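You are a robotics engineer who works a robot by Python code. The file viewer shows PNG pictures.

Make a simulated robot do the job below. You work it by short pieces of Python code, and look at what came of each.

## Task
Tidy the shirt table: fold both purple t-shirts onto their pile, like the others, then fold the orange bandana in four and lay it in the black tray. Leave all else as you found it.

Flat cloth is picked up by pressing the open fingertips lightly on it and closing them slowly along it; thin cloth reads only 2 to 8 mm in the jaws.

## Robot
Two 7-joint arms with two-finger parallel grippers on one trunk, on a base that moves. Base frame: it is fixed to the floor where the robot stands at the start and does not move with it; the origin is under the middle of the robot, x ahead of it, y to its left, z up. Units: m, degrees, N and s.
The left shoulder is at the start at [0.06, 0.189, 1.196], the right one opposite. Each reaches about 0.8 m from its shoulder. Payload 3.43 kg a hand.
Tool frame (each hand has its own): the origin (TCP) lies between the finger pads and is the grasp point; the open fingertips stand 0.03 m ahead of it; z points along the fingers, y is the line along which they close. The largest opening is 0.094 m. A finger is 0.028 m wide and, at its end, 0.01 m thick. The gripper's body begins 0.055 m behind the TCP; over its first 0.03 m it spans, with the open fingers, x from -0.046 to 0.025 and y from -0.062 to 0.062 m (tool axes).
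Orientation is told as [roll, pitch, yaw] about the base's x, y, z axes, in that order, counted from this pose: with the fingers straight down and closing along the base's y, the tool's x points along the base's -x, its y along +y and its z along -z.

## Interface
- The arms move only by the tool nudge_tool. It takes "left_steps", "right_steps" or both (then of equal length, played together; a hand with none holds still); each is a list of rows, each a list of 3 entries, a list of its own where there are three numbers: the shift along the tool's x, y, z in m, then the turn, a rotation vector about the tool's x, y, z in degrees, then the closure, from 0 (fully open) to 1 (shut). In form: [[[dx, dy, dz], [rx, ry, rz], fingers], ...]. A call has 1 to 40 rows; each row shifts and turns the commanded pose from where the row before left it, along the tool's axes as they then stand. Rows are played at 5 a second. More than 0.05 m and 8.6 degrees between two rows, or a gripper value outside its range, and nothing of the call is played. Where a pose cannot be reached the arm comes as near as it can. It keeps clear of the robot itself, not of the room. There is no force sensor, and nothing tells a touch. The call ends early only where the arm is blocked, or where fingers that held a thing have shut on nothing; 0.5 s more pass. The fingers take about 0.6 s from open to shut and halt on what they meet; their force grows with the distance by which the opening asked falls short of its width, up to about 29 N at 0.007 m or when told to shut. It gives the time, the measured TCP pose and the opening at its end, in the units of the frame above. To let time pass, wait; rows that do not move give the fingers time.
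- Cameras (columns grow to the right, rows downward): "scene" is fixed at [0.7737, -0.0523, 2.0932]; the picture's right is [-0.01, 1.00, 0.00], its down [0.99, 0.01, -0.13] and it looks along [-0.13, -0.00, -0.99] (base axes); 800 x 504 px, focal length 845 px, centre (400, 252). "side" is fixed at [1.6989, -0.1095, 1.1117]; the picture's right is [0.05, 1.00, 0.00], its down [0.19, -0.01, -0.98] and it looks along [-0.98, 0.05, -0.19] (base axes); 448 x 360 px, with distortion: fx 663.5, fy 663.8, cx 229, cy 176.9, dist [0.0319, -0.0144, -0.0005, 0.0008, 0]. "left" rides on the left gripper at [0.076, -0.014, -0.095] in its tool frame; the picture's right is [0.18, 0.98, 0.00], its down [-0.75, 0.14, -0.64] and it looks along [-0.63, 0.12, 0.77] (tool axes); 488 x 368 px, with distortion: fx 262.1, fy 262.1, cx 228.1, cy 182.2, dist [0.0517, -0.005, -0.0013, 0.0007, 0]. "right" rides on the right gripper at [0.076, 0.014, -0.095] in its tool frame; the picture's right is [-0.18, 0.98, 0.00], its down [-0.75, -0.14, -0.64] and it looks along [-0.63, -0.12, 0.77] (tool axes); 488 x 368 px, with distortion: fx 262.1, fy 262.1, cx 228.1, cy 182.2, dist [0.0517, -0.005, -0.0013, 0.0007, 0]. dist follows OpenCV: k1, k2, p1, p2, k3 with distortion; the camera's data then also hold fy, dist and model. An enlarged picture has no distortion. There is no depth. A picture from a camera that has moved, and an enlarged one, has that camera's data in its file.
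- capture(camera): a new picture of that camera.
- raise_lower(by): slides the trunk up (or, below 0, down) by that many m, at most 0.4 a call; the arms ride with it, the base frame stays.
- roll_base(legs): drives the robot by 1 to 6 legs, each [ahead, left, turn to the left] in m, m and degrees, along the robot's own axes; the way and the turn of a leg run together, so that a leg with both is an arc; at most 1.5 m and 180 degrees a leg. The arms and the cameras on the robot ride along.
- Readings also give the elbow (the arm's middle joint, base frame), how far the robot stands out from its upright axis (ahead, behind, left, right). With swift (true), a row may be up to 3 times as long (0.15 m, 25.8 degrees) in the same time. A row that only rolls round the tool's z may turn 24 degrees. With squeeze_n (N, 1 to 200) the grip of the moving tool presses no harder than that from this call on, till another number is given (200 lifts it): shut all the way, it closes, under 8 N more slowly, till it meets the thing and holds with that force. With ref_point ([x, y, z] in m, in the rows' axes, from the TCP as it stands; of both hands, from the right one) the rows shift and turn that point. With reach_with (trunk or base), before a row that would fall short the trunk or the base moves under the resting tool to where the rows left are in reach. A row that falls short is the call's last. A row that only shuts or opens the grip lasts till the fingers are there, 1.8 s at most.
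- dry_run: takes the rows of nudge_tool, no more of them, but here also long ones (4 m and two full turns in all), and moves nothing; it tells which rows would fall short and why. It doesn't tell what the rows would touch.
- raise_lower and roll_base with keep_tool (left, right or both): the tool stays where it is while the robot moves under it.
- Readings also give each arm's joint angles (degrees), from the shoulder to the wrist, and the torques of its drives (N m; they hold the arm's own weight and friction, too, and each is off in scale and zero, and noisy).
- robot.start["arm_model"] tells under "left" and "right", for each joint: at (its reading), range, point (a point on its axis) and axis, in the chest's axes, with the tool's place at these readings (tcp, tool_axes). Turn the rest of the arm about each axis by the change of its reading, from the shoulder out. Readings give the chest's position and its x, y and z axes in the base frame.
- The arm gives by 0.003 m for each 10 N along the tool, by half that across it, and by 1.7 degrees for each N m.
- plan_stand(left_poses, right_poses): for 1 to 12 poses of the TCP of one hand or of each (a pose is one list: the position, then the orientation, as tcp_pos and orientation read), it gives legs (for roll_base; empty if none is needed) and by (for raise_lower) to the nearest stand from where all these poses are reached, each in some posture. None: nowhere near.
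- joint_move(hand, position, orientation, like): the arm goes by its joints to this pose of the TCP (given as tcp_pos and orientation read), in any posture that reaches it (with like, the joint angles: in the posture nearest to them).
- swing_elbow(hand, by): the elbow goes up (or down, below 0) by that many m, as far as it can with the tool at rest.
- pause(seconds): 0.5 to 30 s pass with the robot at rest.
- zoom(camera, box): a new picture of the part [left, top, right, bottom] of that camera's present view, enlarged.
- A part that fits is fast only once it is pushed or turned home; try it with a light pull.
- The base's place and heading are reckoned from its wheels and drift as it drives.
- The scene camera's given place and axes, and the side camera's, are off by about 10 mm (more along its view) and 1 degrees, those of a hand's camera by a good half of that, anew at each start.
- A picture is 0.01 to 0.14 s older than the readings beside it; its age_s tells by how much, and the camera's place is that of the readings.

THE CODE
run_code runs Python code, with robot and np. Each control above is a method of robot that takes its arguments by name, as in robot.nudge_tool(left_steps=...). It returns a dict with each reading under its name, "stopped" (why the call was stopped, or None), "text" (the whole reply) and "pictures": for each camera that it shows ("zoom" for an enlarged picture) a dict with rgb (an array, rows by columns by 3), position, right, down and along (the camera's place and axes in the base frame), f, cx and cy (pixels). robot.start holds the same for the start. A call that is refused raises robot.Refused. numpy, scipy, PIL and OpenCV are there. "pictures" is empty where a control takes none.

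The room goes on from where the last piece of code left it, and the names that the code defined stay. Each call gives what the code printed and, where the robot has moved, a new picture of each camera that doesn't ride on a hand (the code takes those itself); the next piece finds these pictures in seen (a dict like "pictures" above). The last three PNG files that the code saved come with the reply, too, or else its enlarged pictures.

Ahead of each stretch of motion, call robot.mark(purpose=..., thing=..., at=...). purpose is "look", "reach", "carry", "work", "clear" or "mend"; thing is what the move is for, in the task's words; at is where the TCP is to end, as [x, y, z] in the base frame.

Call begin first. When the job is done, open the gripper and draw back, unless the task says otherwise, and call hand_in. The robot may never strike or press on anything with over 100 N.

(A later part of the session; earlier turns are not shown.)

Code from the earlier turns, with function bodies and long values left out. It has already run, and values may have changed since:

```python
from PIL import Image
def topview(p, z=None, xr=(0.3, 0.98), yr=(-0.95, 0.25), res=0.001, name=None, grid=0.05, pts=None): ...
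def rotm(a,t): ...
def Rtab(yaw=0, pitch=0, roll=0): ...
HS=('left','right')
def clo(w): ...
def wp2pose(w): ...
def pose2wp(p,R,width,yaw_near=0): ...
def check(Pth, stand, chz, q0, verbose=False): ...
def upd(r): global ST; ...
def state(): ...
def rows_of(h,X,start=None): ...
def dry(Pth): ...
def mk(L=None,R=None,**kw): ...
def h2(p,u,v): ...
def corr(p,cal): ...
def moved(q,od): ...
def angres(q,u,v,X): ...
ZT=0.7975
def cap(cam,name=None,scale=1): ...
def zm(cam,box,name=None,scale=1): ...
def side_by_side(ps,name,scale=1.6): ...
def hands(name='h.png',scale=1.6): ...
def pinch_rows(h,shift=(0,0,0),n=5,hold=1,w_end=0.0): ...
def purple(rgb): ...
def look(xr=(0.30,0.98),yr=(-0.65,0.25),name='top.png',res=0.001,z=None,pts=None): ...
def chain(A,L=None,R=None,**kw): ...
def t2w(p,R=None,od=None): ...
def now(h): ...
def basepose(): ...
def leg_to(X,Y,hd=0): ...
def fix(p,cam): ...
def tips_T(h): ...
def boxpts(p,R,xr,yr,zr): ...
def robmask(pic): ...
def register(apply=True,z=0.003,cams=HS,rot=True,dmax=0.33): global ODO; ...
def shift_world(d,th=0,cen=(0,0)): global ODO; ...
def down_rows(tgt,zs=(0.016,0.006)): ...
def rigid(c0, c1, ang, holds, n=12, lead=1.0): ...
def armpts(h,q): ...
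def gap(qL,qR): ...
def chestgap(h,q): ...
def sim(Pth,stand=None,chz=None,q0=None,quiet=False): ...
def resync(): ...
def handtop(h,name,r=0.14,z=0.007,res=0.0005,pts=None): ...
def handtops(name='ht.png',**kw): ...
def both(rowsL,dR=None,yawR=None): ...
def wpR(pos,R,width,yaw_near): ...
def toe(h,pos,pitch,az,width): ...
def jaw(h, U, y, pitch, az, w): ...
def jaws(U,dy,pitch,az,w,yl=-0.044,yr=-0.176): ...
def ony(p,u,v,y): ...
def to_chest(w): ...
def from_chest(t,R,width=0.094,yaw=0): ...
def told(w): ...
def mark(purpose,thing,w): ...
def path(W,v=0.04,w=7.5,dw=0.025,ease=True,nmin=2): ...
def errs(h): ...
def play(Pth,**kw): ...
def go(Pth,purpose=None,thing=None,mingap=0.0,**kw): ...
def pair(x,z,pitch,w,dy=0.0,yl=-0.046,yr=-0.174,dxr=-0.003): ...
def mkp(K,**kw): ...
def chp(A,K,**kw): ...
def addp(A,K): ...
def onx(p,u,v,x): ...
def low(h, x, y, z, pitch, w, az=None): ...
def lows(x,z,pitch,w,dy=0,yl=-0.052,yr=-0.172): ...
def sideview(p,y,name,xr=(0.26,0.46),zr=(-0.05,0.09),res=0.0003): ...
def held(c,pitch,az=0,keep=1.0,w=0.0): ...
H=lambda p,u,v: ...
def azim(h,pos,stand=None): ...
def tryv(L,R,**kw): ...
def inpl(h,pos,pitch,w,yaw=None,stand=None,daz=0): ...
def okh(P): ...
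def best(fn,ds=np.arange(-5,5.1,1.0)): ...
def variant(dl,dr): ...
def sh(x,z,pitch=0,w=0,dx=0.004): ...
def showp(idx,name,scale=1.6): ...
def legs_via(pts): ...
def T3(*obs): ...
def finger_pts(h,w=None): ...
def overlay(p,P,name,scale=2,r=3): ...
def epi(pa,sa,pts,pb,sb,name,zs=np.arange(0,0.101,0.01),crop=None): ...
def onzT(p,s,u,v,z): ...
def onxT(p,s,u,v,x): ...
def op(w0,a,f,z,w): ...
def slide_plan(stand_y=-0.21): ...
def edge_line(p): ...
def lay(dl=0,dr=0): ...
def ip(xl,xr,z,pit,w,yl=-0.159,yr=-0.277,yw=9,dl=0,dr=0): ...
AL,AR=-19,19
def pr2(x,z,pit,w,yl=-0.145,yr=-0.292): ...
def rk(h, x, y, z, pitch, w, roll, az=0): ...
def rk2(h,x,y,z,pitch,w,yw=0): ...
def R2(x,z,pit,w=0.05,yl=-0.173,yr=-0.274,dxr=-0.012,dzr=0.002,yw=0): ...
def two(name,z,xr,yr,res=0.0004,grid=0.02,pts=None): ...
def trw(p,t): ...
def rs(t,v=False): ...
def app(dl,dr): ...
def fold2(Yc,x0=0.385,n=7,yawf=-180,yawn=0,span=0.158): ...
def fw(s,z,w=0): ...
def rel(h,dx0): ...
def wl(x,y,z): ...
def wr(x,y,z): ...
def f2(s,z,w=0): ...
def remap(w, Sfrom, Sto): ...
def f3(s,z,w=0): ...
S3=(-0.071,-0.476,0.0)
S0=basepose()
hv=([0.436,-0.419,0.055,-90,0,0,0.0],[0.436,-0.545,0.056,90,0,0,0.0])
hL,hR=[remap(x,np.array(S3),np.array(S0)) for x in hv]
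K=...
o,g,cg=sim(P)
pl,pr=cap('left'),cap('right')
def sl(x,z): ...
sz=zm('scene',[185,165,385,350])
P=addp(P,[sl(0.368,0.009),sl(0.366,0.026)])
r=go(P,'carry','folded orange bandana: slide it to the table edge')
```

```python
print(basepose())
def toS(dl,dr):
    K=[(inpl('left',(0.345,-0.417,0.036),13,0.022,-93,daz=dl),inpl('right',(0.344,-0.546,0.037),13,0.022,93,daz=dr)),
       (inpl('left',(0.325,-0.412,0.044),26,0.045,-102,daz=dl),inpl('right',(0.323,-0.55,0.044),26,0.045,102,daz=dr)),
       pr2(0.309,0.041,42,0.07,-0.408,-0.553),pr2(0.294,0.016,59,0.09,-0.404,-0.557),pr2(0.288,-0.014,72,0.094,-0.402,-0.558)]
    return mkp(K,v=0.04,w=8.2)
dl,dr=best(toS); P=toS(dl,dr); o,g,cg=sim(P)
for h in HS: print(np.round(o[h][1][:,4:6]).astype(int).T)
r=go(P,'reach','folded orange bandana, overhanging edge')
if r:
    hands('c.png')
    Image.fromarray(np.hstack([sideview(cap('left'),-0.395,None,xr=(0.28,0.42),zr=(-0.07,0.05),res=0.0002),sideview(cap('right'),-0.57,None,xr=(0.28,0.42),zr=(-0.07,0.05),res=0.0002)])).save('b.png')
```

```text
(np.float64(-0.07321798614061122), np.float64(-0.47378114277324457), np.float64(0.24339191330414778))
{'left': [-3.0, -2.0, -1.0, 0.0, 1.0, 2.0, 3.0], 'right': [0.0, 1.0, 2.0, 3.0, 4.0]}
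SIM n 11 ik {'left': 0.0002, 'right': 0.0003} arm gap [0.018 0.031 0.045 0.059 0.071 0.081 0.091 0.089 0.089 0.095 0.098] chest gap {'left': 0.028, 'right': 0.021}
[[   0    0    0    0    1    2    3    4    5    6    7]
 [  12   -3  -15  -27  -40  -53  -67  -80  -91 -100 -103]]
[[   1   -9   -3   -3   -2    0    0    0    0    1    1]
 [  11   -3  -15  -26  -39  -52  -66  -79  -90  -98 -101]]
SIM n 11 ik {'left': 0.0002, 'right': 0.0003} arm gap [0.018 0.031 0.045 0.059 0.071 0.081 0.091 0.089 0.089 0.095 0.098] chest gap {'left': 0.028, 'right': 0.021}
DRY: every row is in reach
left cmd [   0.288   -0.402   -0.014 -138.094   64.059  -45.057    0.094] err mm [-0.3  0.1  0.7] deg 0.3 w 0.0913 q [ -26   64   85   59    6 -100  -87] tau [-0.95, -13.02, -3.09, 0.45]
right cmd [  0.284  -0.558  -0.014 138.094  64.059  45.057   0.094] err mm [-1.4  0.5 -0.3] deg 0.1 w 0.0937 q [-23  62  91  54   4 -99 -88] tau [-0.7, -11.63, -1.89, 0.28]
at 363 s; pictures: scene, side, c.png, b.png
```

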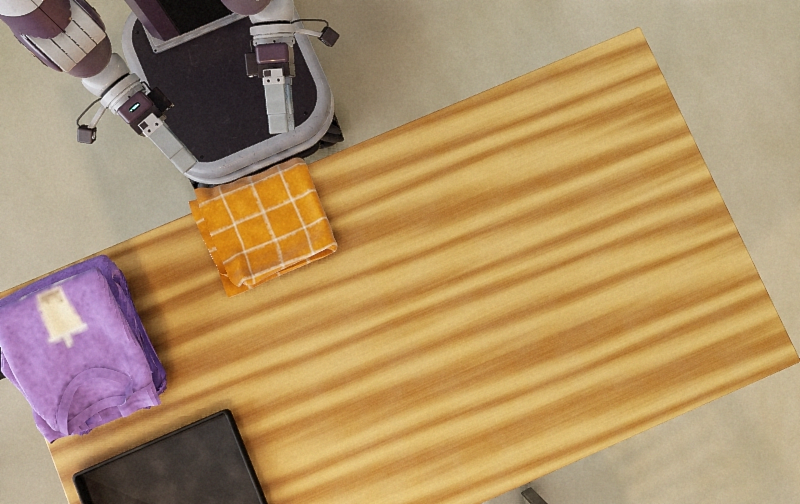

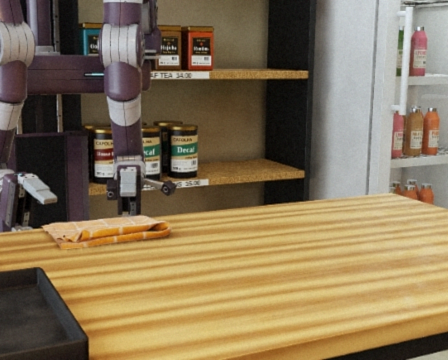

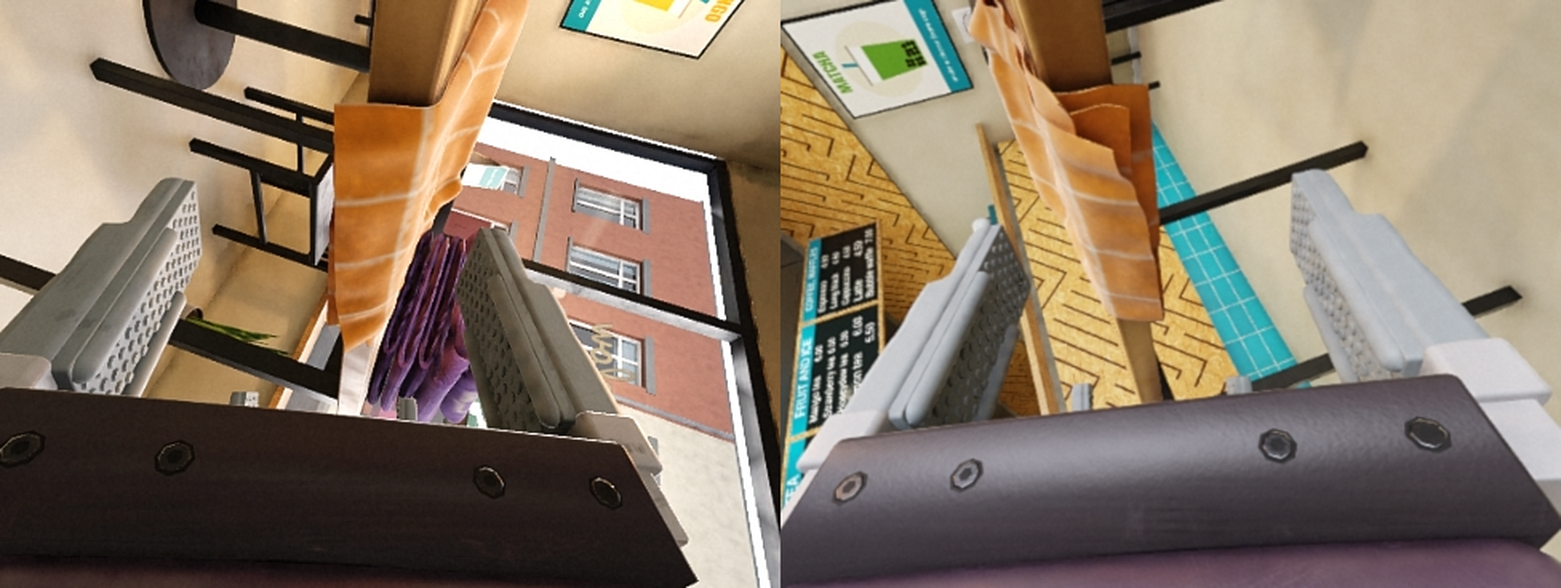

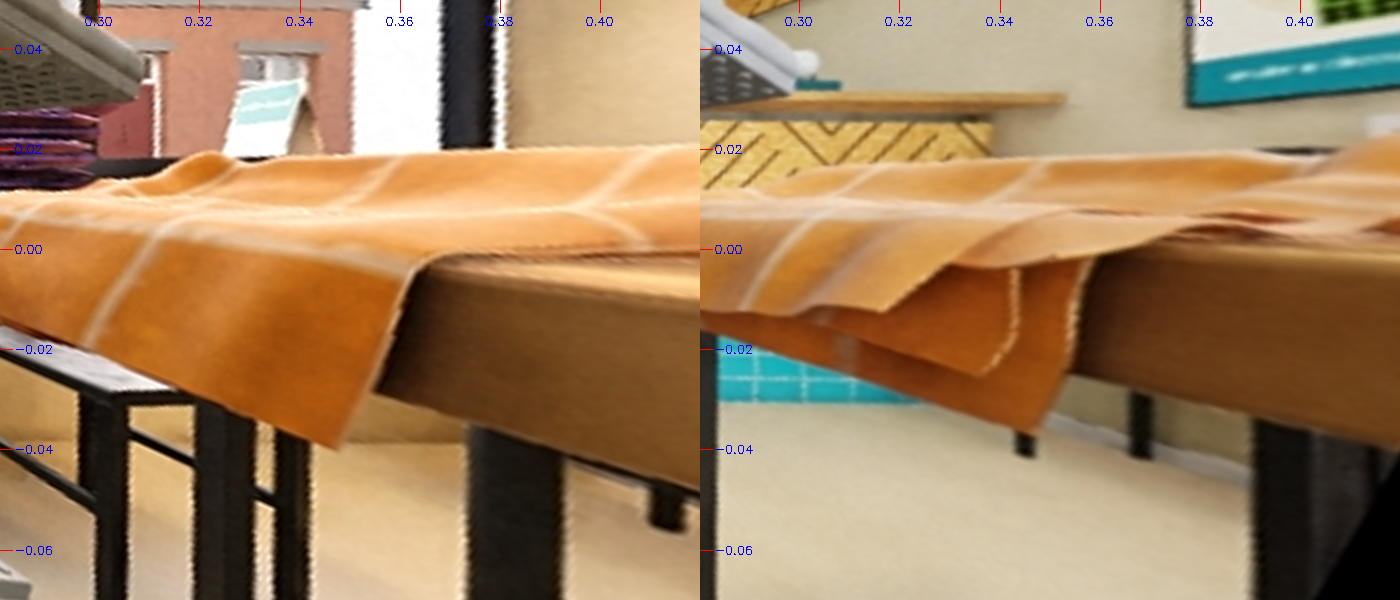

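```python
Y=dict(yl=-0.416,yr=-0.549)
def lw(x,z,pit,w,dy=0): return low('left',x,Y['yl']+dy,z,pit,w),low('right',x,Y['yr']-dy,z+0.001,pit,w)
Pth=mkp([lw(0.305,-0.054,78,0.094,0.012),lw(0.368,-0.049,84,0.094,-0.005)],v=0.03)
Pth=addp(Pth,[lw(0.367,-0.039,84,0.094,-0.005),lw(0.356,-0.035,84,0.094,-0.003),lw(0.345,-0.031,84,0.092),lw(0.343,-0.021,84,0.086),lw(0.342,-0.010,84,0.075),lw(0.342,-0.001,84,0.06)])
r=go(Pth,'reach','folded orange bandana, overhanging edge')
hands('c.png')
Image.fromarray(np.hstack([sideview(cap('left'),-0.395,None,xr=(0.28,0.42),zr=(-0.04,0.08),res=0.0002),sideview(cap('right'),-0.57,None,xr=(0.28,0.42),zr=(-0.04,0.08),res=0.0002)])).save('b.png')
sz=zm('scene',[165,125,365,310]); topview(sz,z=ZT+0.006,xr=(0.28,0.53),yr=(-0.61,-0.36),res=0.00027,name='a.png',grid=0.02);
```

```text
SIM n 11 ik {'left': 0.0002, 'right': 0.0003} arm gap [0.119 0.116 0.107 0.094 0.087 0.087 0.092 0.097 0.098 0.098 0.098] chest gap {'left': 0.025, 'right': 0.022}
DRY: every row is in reach
left cmd [   0.345   -0.417    0.029 -163.113   70.109  -72.108    0.06 ] err mm [-0.9 -0.4  0. ] deg 0.5 w 0.0601 q [ -22   65   81   55    3 -104  -89] tau [-1.32, -13.42, -4.63, -1.11]
right cmd [  0.345  -0.548   0.03  163.113  70.109  72.108   0.06 ] err mm [-0.5  0.4 -0.1] deg 0.2 w 0.0601 q [ -17   63   85   51   -2 -103  -91] tau [-1.11, -12.2, -3.6, -0.67]
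at 366 s; pictures: scene, side, c.png, b.png, a.png
```

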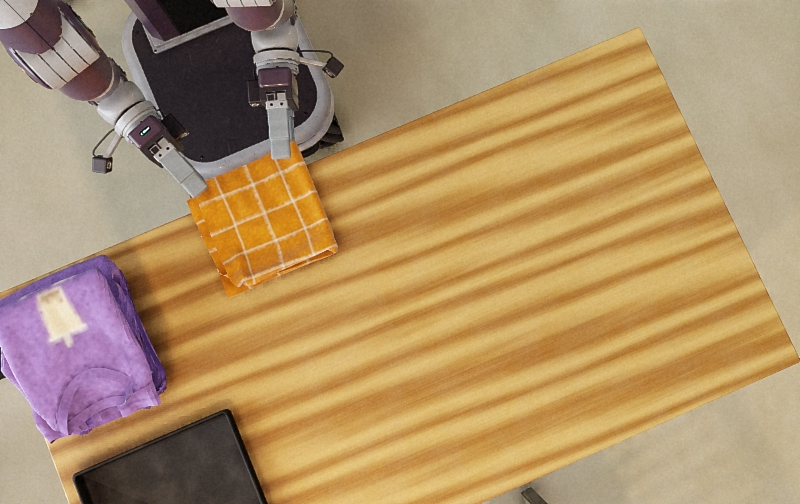

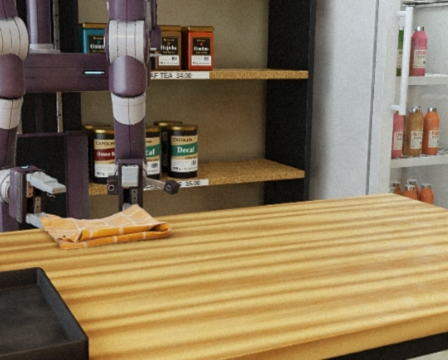

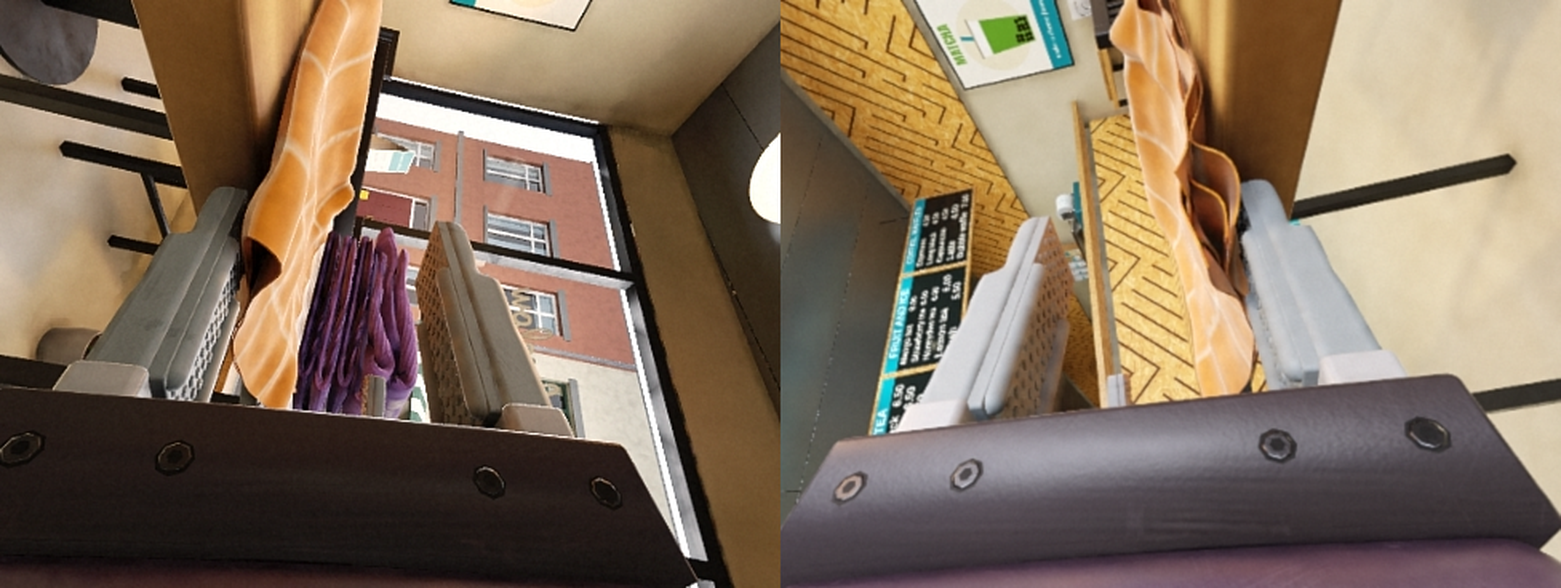

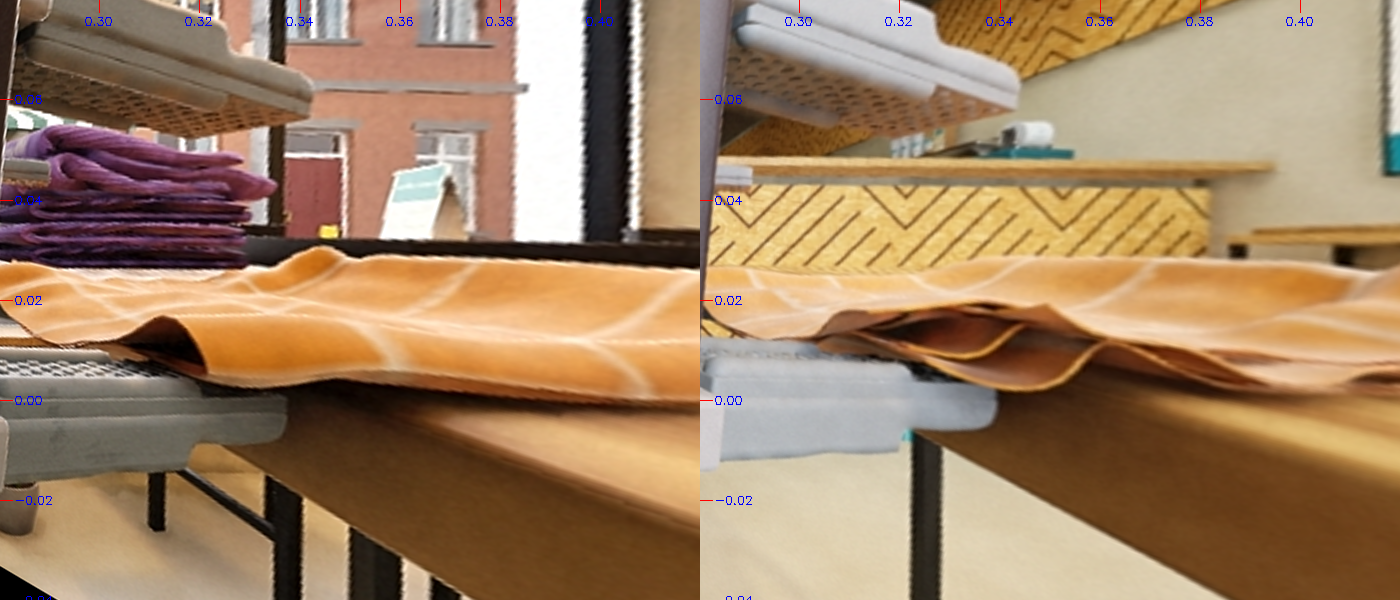

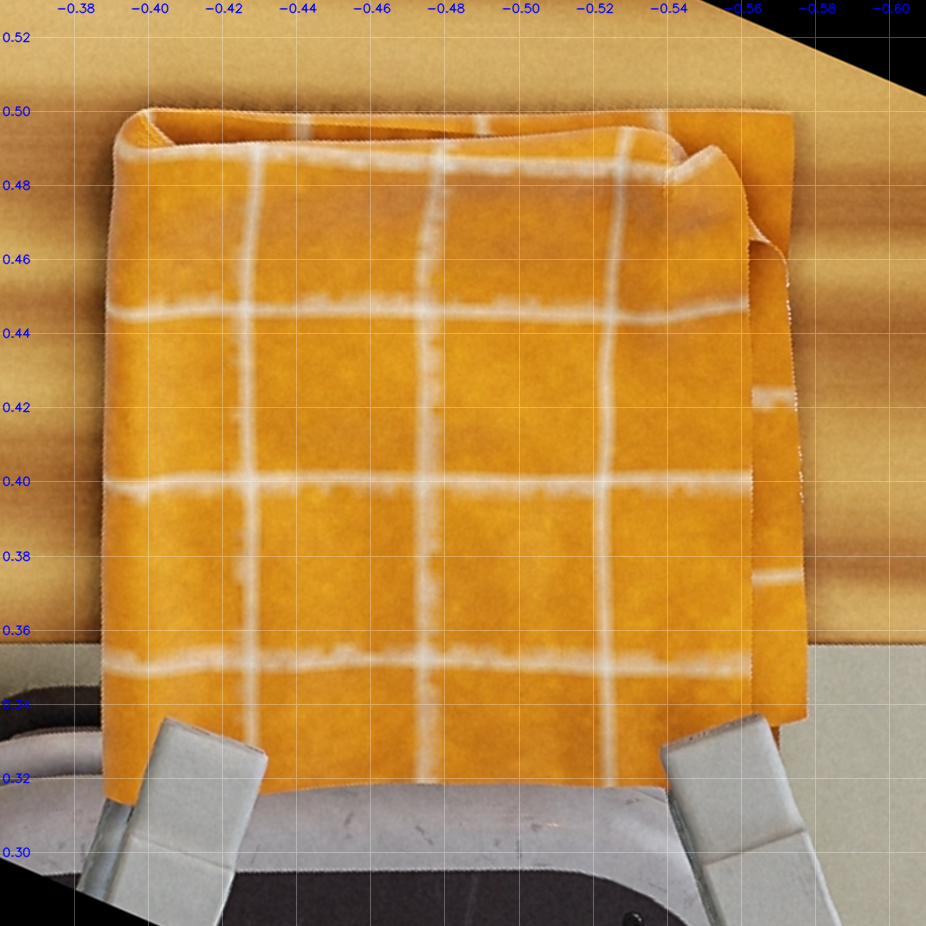

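```python
Pth={'left':np.zeros((0,7)),'right':np.zeros((0,7))}
Pth=addp(Pth,[lw(0.342,0.008,84,0.052),lw(0.345,0.0155,84,0.045),lw(0.353,0.0165,84,0.038),lw(0.361,0.0165,84,0.03,-0.001)])
r=go(Pth,'reach','folded orange bandana, overhanging edge')
Image.fromarray(np.hstack([sideview(cap('left'),-0.395,None,xr=(0.28,0.42),zr=(-0.03,0.09),res=0.0002),sideview(cap('right'),-0.57,None,xr=(0.28,0.42),zr=(-0.03,0.09),res=0.0002)])).save('b.png')
sz=zm('scene',[165,125,365,310]); topview(sz,z=ZT+0.02,xr=(0.28,0.53),yr=(-0.61,-0.36),res=0.00027,name='a.png',grid=0.02);
```

```text
SIM n 4 ik {'left': 0.0002, 'right': 0.0002} arm gap [0.099 0.099 0.099 0.098] chest gap {'left': 0.05, 'right': 0.048}
DRY: every row is in reach
left cmd [   0.362   -0.418    0.031 -163.113   70.109  -72.108    0.03 ] err mm [ 0.   0.8 -0.5] deg 0.2 w 0.0302 q [ -19   65   79   54    0 -102  -90] tau [-1.43, -15.32, -4.47, -0.74]
right cmd [  0.362  -0.547   0.032 163.113  70.109  72.108   0.03 ] err mm [0.2 0.4 0.3] deg 0.2 w 0.03 q [ -16   62   83   51   -4 -101  -91] tau [-0.72, -14.09, -3.62, -0.45]
at 367 s; pictures: scene, side, b.png, a.png
```

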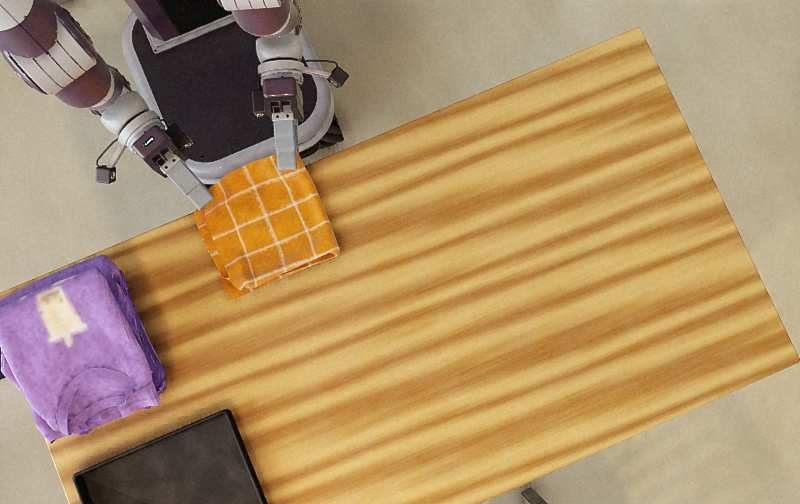

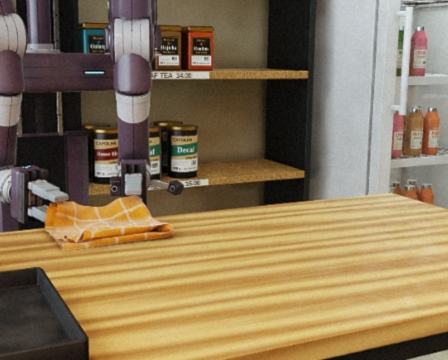

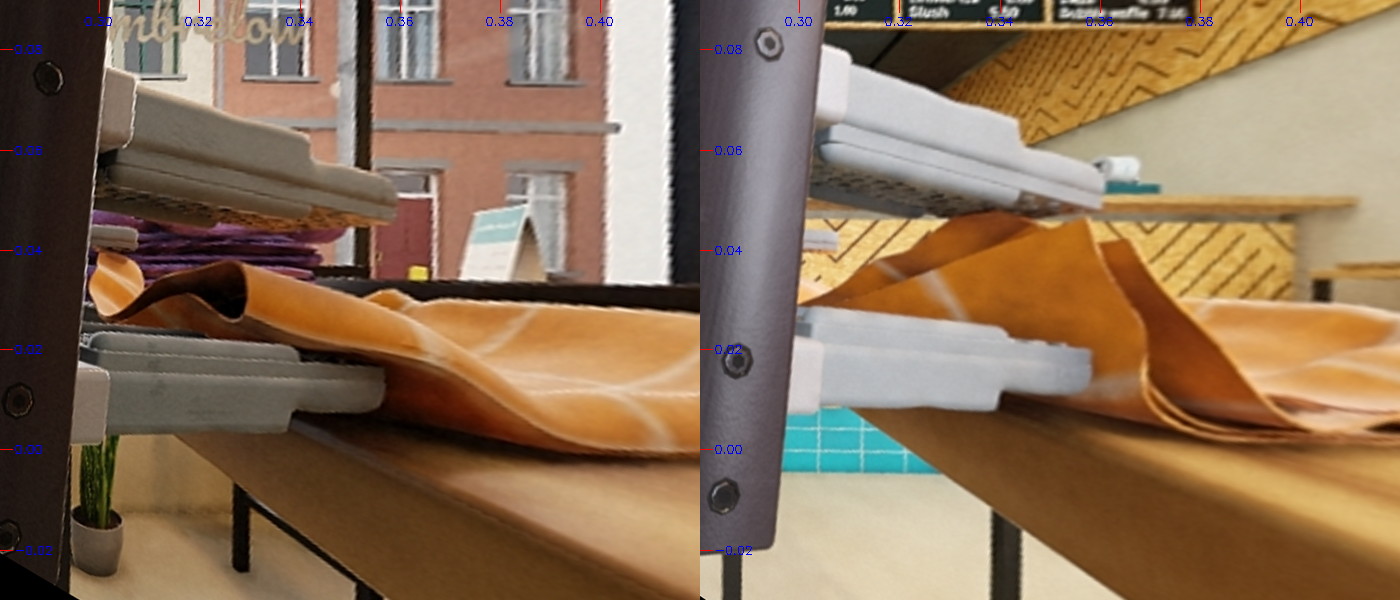

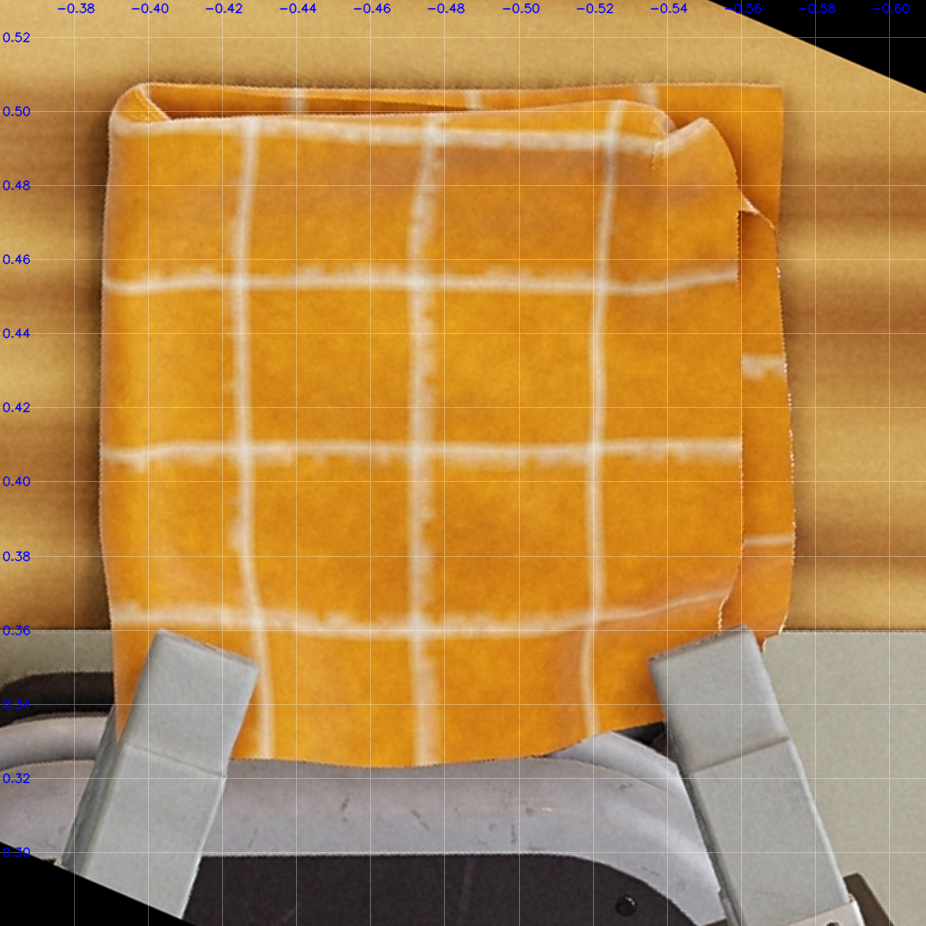

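```python
state()
hands('h.png')
```

```text
t 366.8 base [-0.073 -0.474  0.243] chest z 1.2016
left [   0.3625   -0.4167    0.031  -163.3448   69.9695  -72.2314    0.0302] q [-19.4, 64.6, 79.0, 54.2, 0.2, -102.0, -90.1] tau [-1.43, -15.32, -4.47, -0.74, 0.03, -1.61, -0.04]
right [  0.3627  -0.5471   0.0328 162.6236  70.1136  71.4883   0.03  ] q [-15.5, 62.2, 83.4, 51.0, -3.5, -100.6, -91.2] tau [-0.72, -14.09, -3.62, -0.45, -0.08, -0.74, -0.15]
at 367 s; pictures: h.png
```

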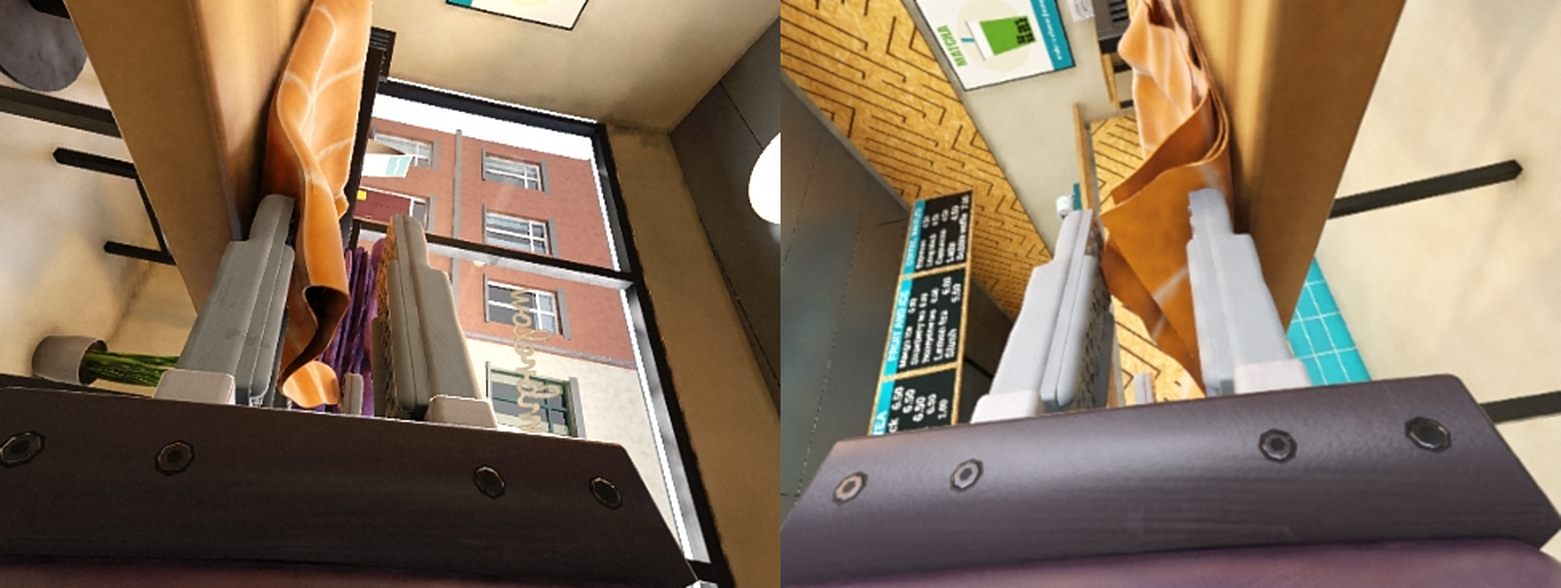

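```python
look((0.25,0.56),(-0.66,-0.32),'a.png',0.0004,0.01)
a=sideview(cap('left'),-0.395,None); b=sideview(cap('right'),-0.57,None)
Image.fromarray(np.hstack([a,b])).save('b.png')
```

```text
at 367 s; pictures: a.png, b.png
```

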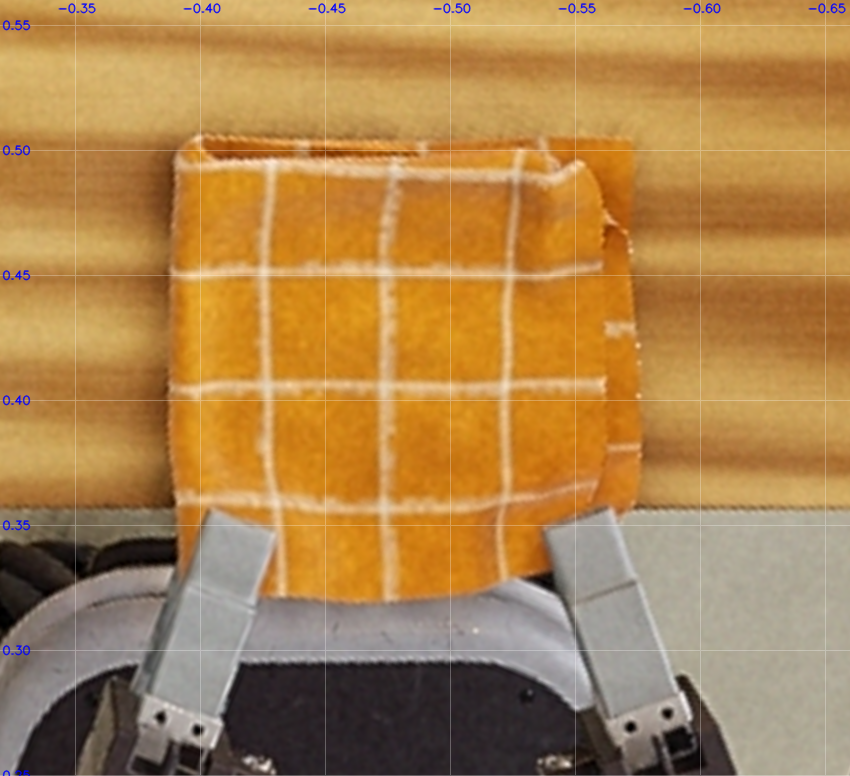

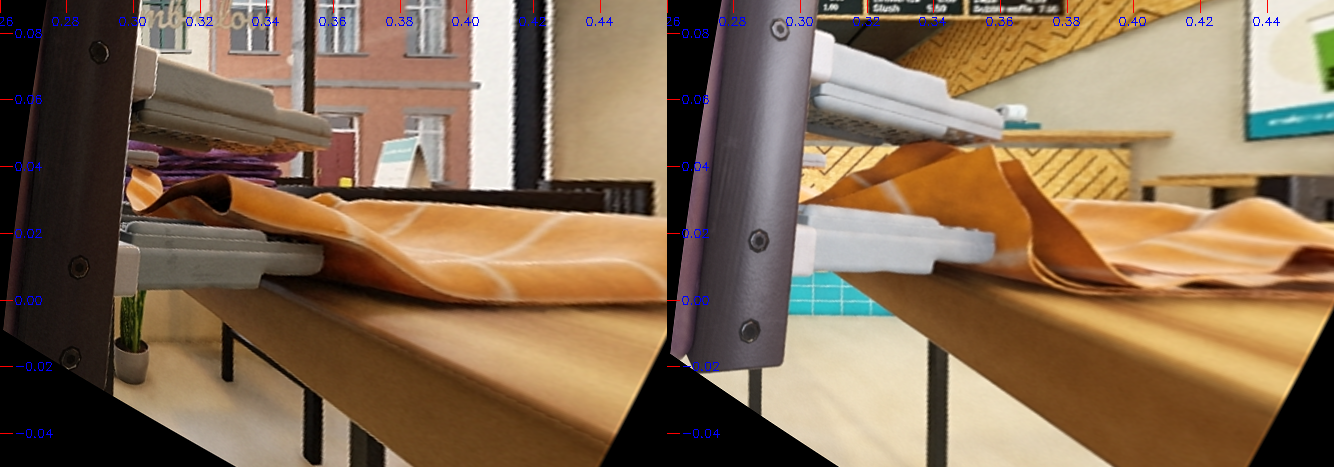

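```python
print(AL,AR,Y)
L=[low('left',0.361,-0.417,0.0165,84,w) for w in (0.022,0.014,0.006,0.0)]
R=[low('right',0.351,-0.547,0.0165,84,0.03),low('right',0.342,-0.544,0.013,84,0.032),low('right',0.340,-0.542,0.006,84,0.034),low('right',0.340,-0.541,0.001,84,0.036)]
P=mk(L=L,R=R,v=0.03)
print(len(P['left'])); print(np.round(P['left'],4)); print(np.round(P['right'],4))
```

```text
-19 19 {'yl': -0.416, 'yr': -0.549}
3
[[   0.3621   -0.4174    0.0274 -163.1131   70.1086  -72.1082    0.0219]
 [   0.3613   -0.4171    0.02   -163.1131   70.1086  -72.1082    0.007 ]
 [   0.361    -0.417     0.0165 -163.1131   70.1086  -72.1082    0.    ]]
[[  0.3523  -0.5465   0.0314 163.1131  70.1086  72.1082   0.03  ]
 [  0.3417  -0.5416   0.0237 163.1131  70.1086  72.1082   0.0337]
 [  0.3418  -0.5404   0.0189 163.1131  70.1086  72.1082   0.036 ]]
at 367 s; pictures: none, as the robot has not moved
```

```python
P=mk(L=L,R=R,v=0.008,dw=0.006)
print(len(P['left'])); print(np.round(P['left'][:,[0,1,2,6]],4)); print(np.round(P['right'][:,[0,1,2,6]],4))
# keep closure steps above 3 mm
go(P,'mend','orange bandana')
a=sideview(cap('left'),-0.395,None); b=sideview(cap('right'),-0.565,None)
Image.fromarray(np.hstack([a,b])).save('b.png')
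look((0.25,0.56),(-0.66,-0.32),'a.png',0.0004,0.01)
```

```text
7
[[ 0.3623 -0.4175  0.03    0.0272]
 [ 0.3621 -0.4174  0.0275  0.0222]
 [ 0.3619 -0.4173  0.0251  0.0174]
 [ 0.3616 -0.4172  0.0226  0.0123]
 [ 0.3614 -0.4171  0.0201  0.0073]
 [ 0.3611 -0.417   0.0176  0.0023]
 [ 0.361  -0.417   0.0165  0.    ]]
[[ 0.3589 -0.5473  0.0322  0.03  ]
 [ 0.3527 -0.5465  0.0315  0.03  ]
 [ 0.3465 -0.5448  0.0302  0.031 ]
 [ 0.343  -0.543   0.028   0.0324]
 [ 0.3417 -0.5417  0.0239  0.0336]
 [ 0.3417 -0.5407  0.0204  0.0352]
 [ 0.3418 -0.5404  0.0189  0.036 ]]
SIM n 7 ik {'left': 0.0001, 'right': 0.0002} arm gap [0.097 0.097 0.096 0.095 0.094 0.093 0.092] chest gap {'left': 0.061, 'right': 0.045}
DRY: every row is in reach
left cmd [   0.361   -0.417    0.016 -163.113   70.109  -72.108    0.   ] err mm [-0.2  0.6 -0.1] deg 0.3 w 0.0064 q [ -19   69   78   51    0 -102  -90] tau [-1.22, -15.47, -4.62, -0.74]
right cmd [  0.342  -0.54    0.019 163.113  70.109  72.108   0.036] err mm [-0.2  0.2  0.3] deg 0.3 w 0.036 q [ -21   67   84   49    2 -103  -89] tau [-0.6, -13.44, -2.92, -0.42]
at 369 s; pictures: scene, side, b.png, a.png
```

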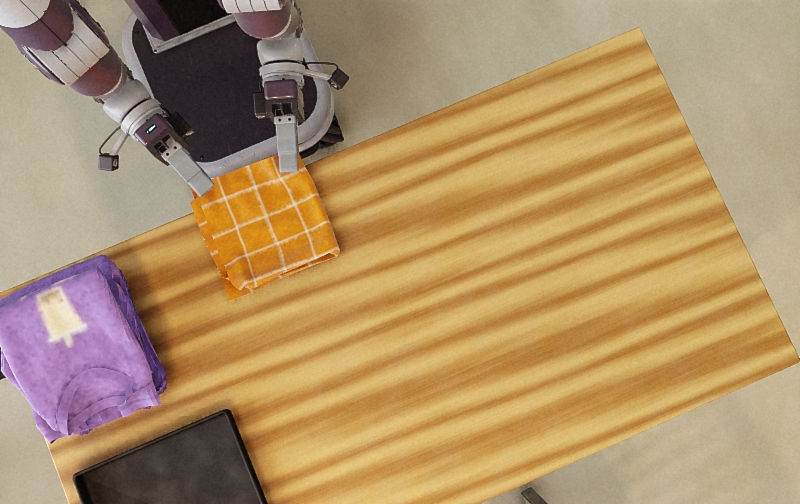

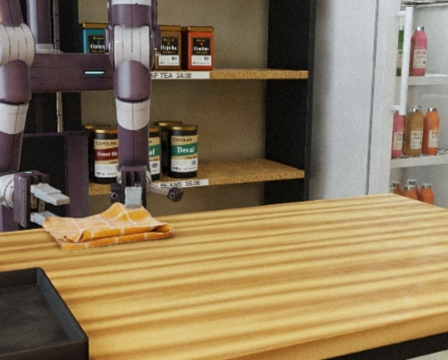

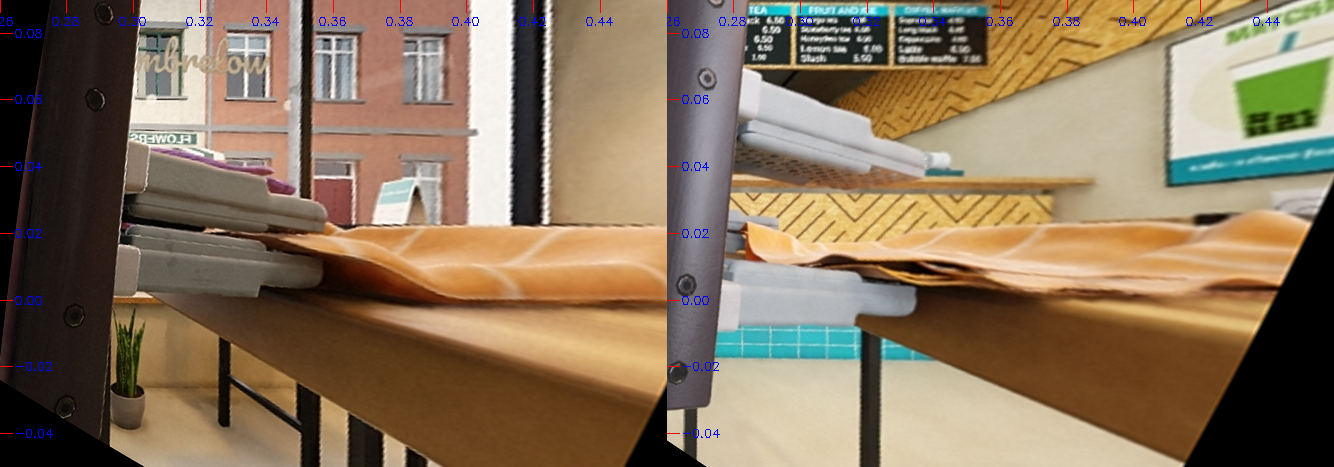

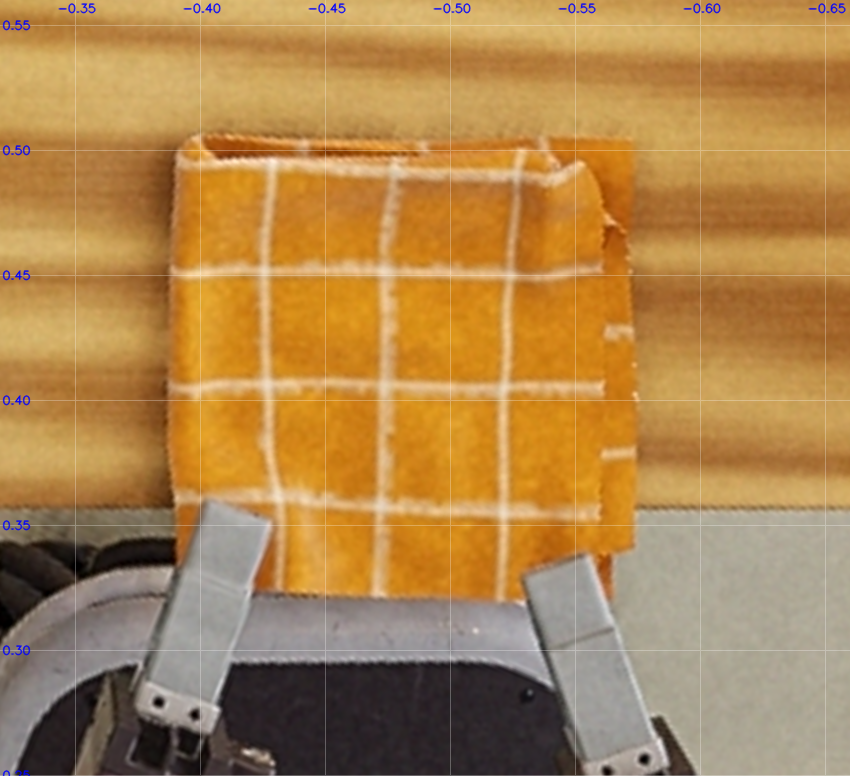

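```python
L=[low('left',0.348,-0.417,0.0155,84,0),low('left',0.341,-0.417,0.011,84,0),low('left',0.337,-0.417,0.005,84,0)]
R=[low('right',0.341,-0.541,0.000,84,0.036),low('right',0.342,-0.541,-0.001,84,0.036),low('right',0.3425,-0.541,-0.001,84,0.036)]
P=mk(L=L,R=R,v=0.007,dw=0.006)
go(P,'work','orange bandana')
a=sideview(cap('left'),-0.395,None); b=sideview(cap('right'),-0.565,None)
Image.fromarray(np.hstack([a,b])).save('b.png')
look((0.25,0.56),(-0.66,-0.32),'a.png',0.0004,0.01)
```

```text
SIM n 6 ik {'left': 0.0001, 'right': 0.0002} arm gap [0.092 0.091 0.091 0.091 0.091 0.092] chest gap {'left': 0.047, 'right': 0.046}
DRY: every row is in reach
left cmd [   0.337   -0.417    0.005 -163.113   70.109  -72.108    0.   ] err mm [-0.2  0.1  0.2] deg 0.2 w 0.0064 q [ -23   73   78   50    4 -104  -89] tau [-0.97, -14.73, -3.65, -0.55]
right cmd [  0.344  -0.54    0.017 163.113  70.109  72.108   0.036] err mm [-0.1  0.5  0.1] deg 0.3 w 0.036 q [ -20   68   83   48    2 -102  -89] tau [-0.61, -13.33, -3.33, -0.55]
at 372 s; pictures: scene, side, b.png, a.png
```

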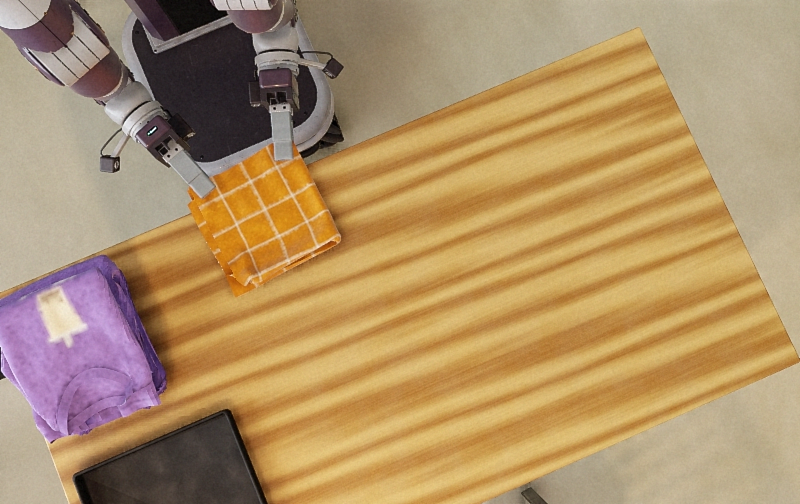

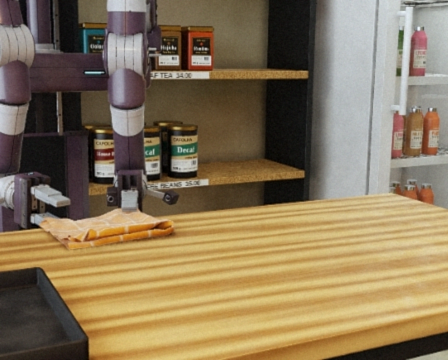

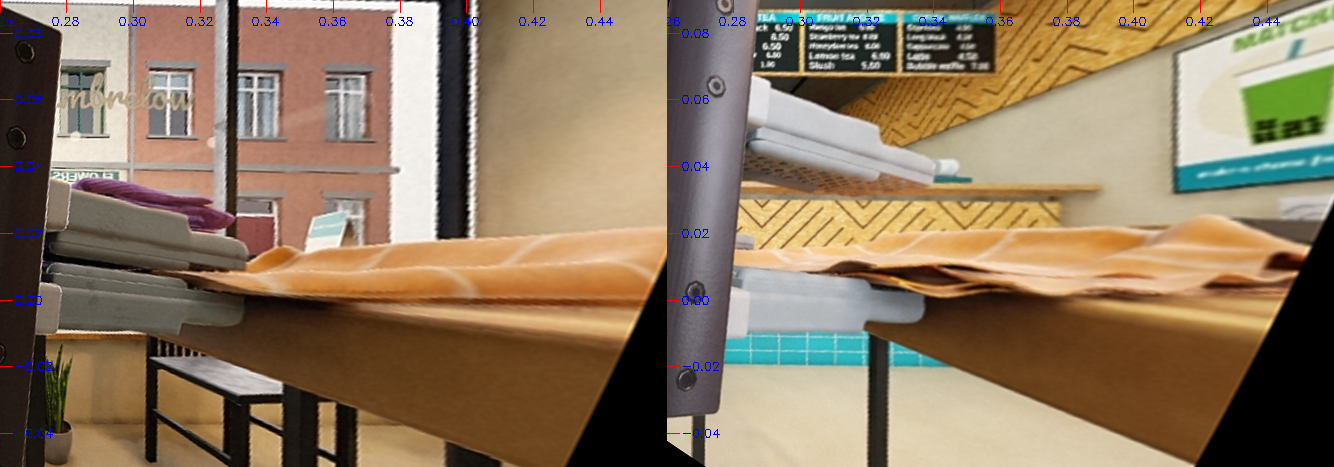

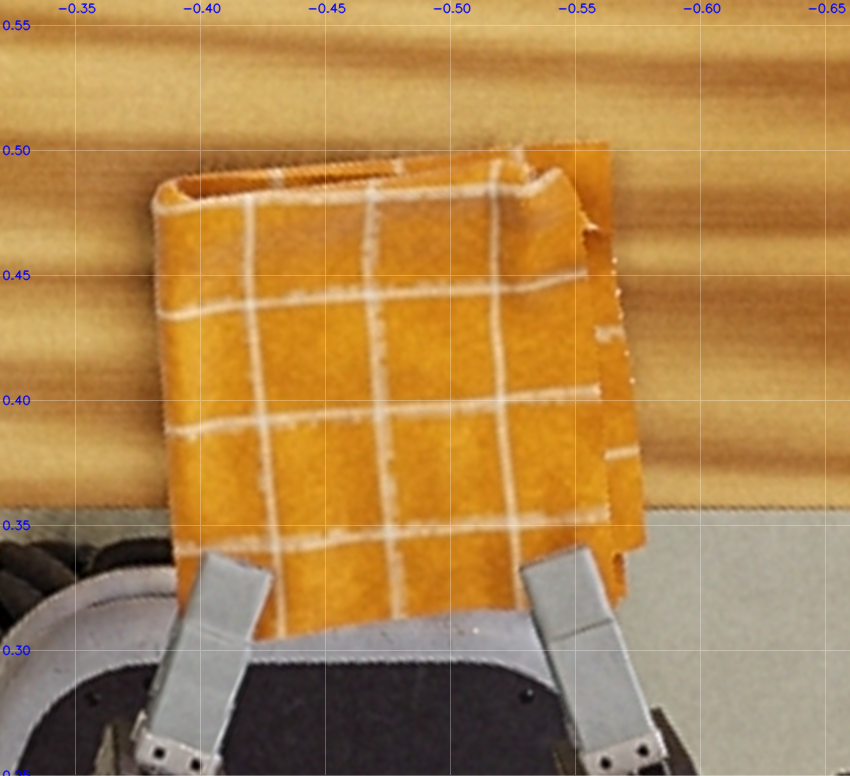

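```python
L=[low('left',0.336,-0.412,0.005,84,0,az=-20),low('left',0.332,-0.400,0.005,84,0,az=-22),low('left',0.328,-0.387,0.005,84,0,az=-24)]
R=[low('right',0.3425,-0.539,-0.008,84,0.036),low('right',0.343,-0.528,-0.010,84,0.036),low('right',0.343,-0.516,-0.010,84,0.036)]
P=mk(L=L,R=R,v=0.008,dw=0.006)
go(P,'work','orange bandana')
a=sideview(cap('left'),-0.365,None); b=sideview(cap('right'),-0.54,None)
Image.fromarray(np.hstack([a,b])).save('b.png')
look((0.25,0.56),(-0.64,-0.30),'a.png',0.0004,0.01)
```

```text
SIM n 6 ik {'left': 0.0002, 'right': 0.0002} arm gap [0.094 0.098 0.1   0.102 0.103 0.104] chest gap {'left': 0.048, 'right': 0.043}
DRY: every row is in reach
left cmd [   0.328   -0.387    0.005 -166.788   65.304  -75.511    0.   ] err mm [-0.9  0.1  0.2] deg 0.3 w 0.0064 q [  -3   73   80   50  -21 -105  -98] tau [-1.33, -12.7, -3.34, -0.7]
right cmd [  0.345  -0.515   0.008 163.113  70.109  72.108   0.036] err mm [-0.4  0.3  0. ] deg 0.2 w 0.036 q [ -29   70   81   46   10 -100  -87] tau [-1.2, -13.78, -3.66, -0.47]
at 380 s; pictures: scene, side, b.png, a.png
```

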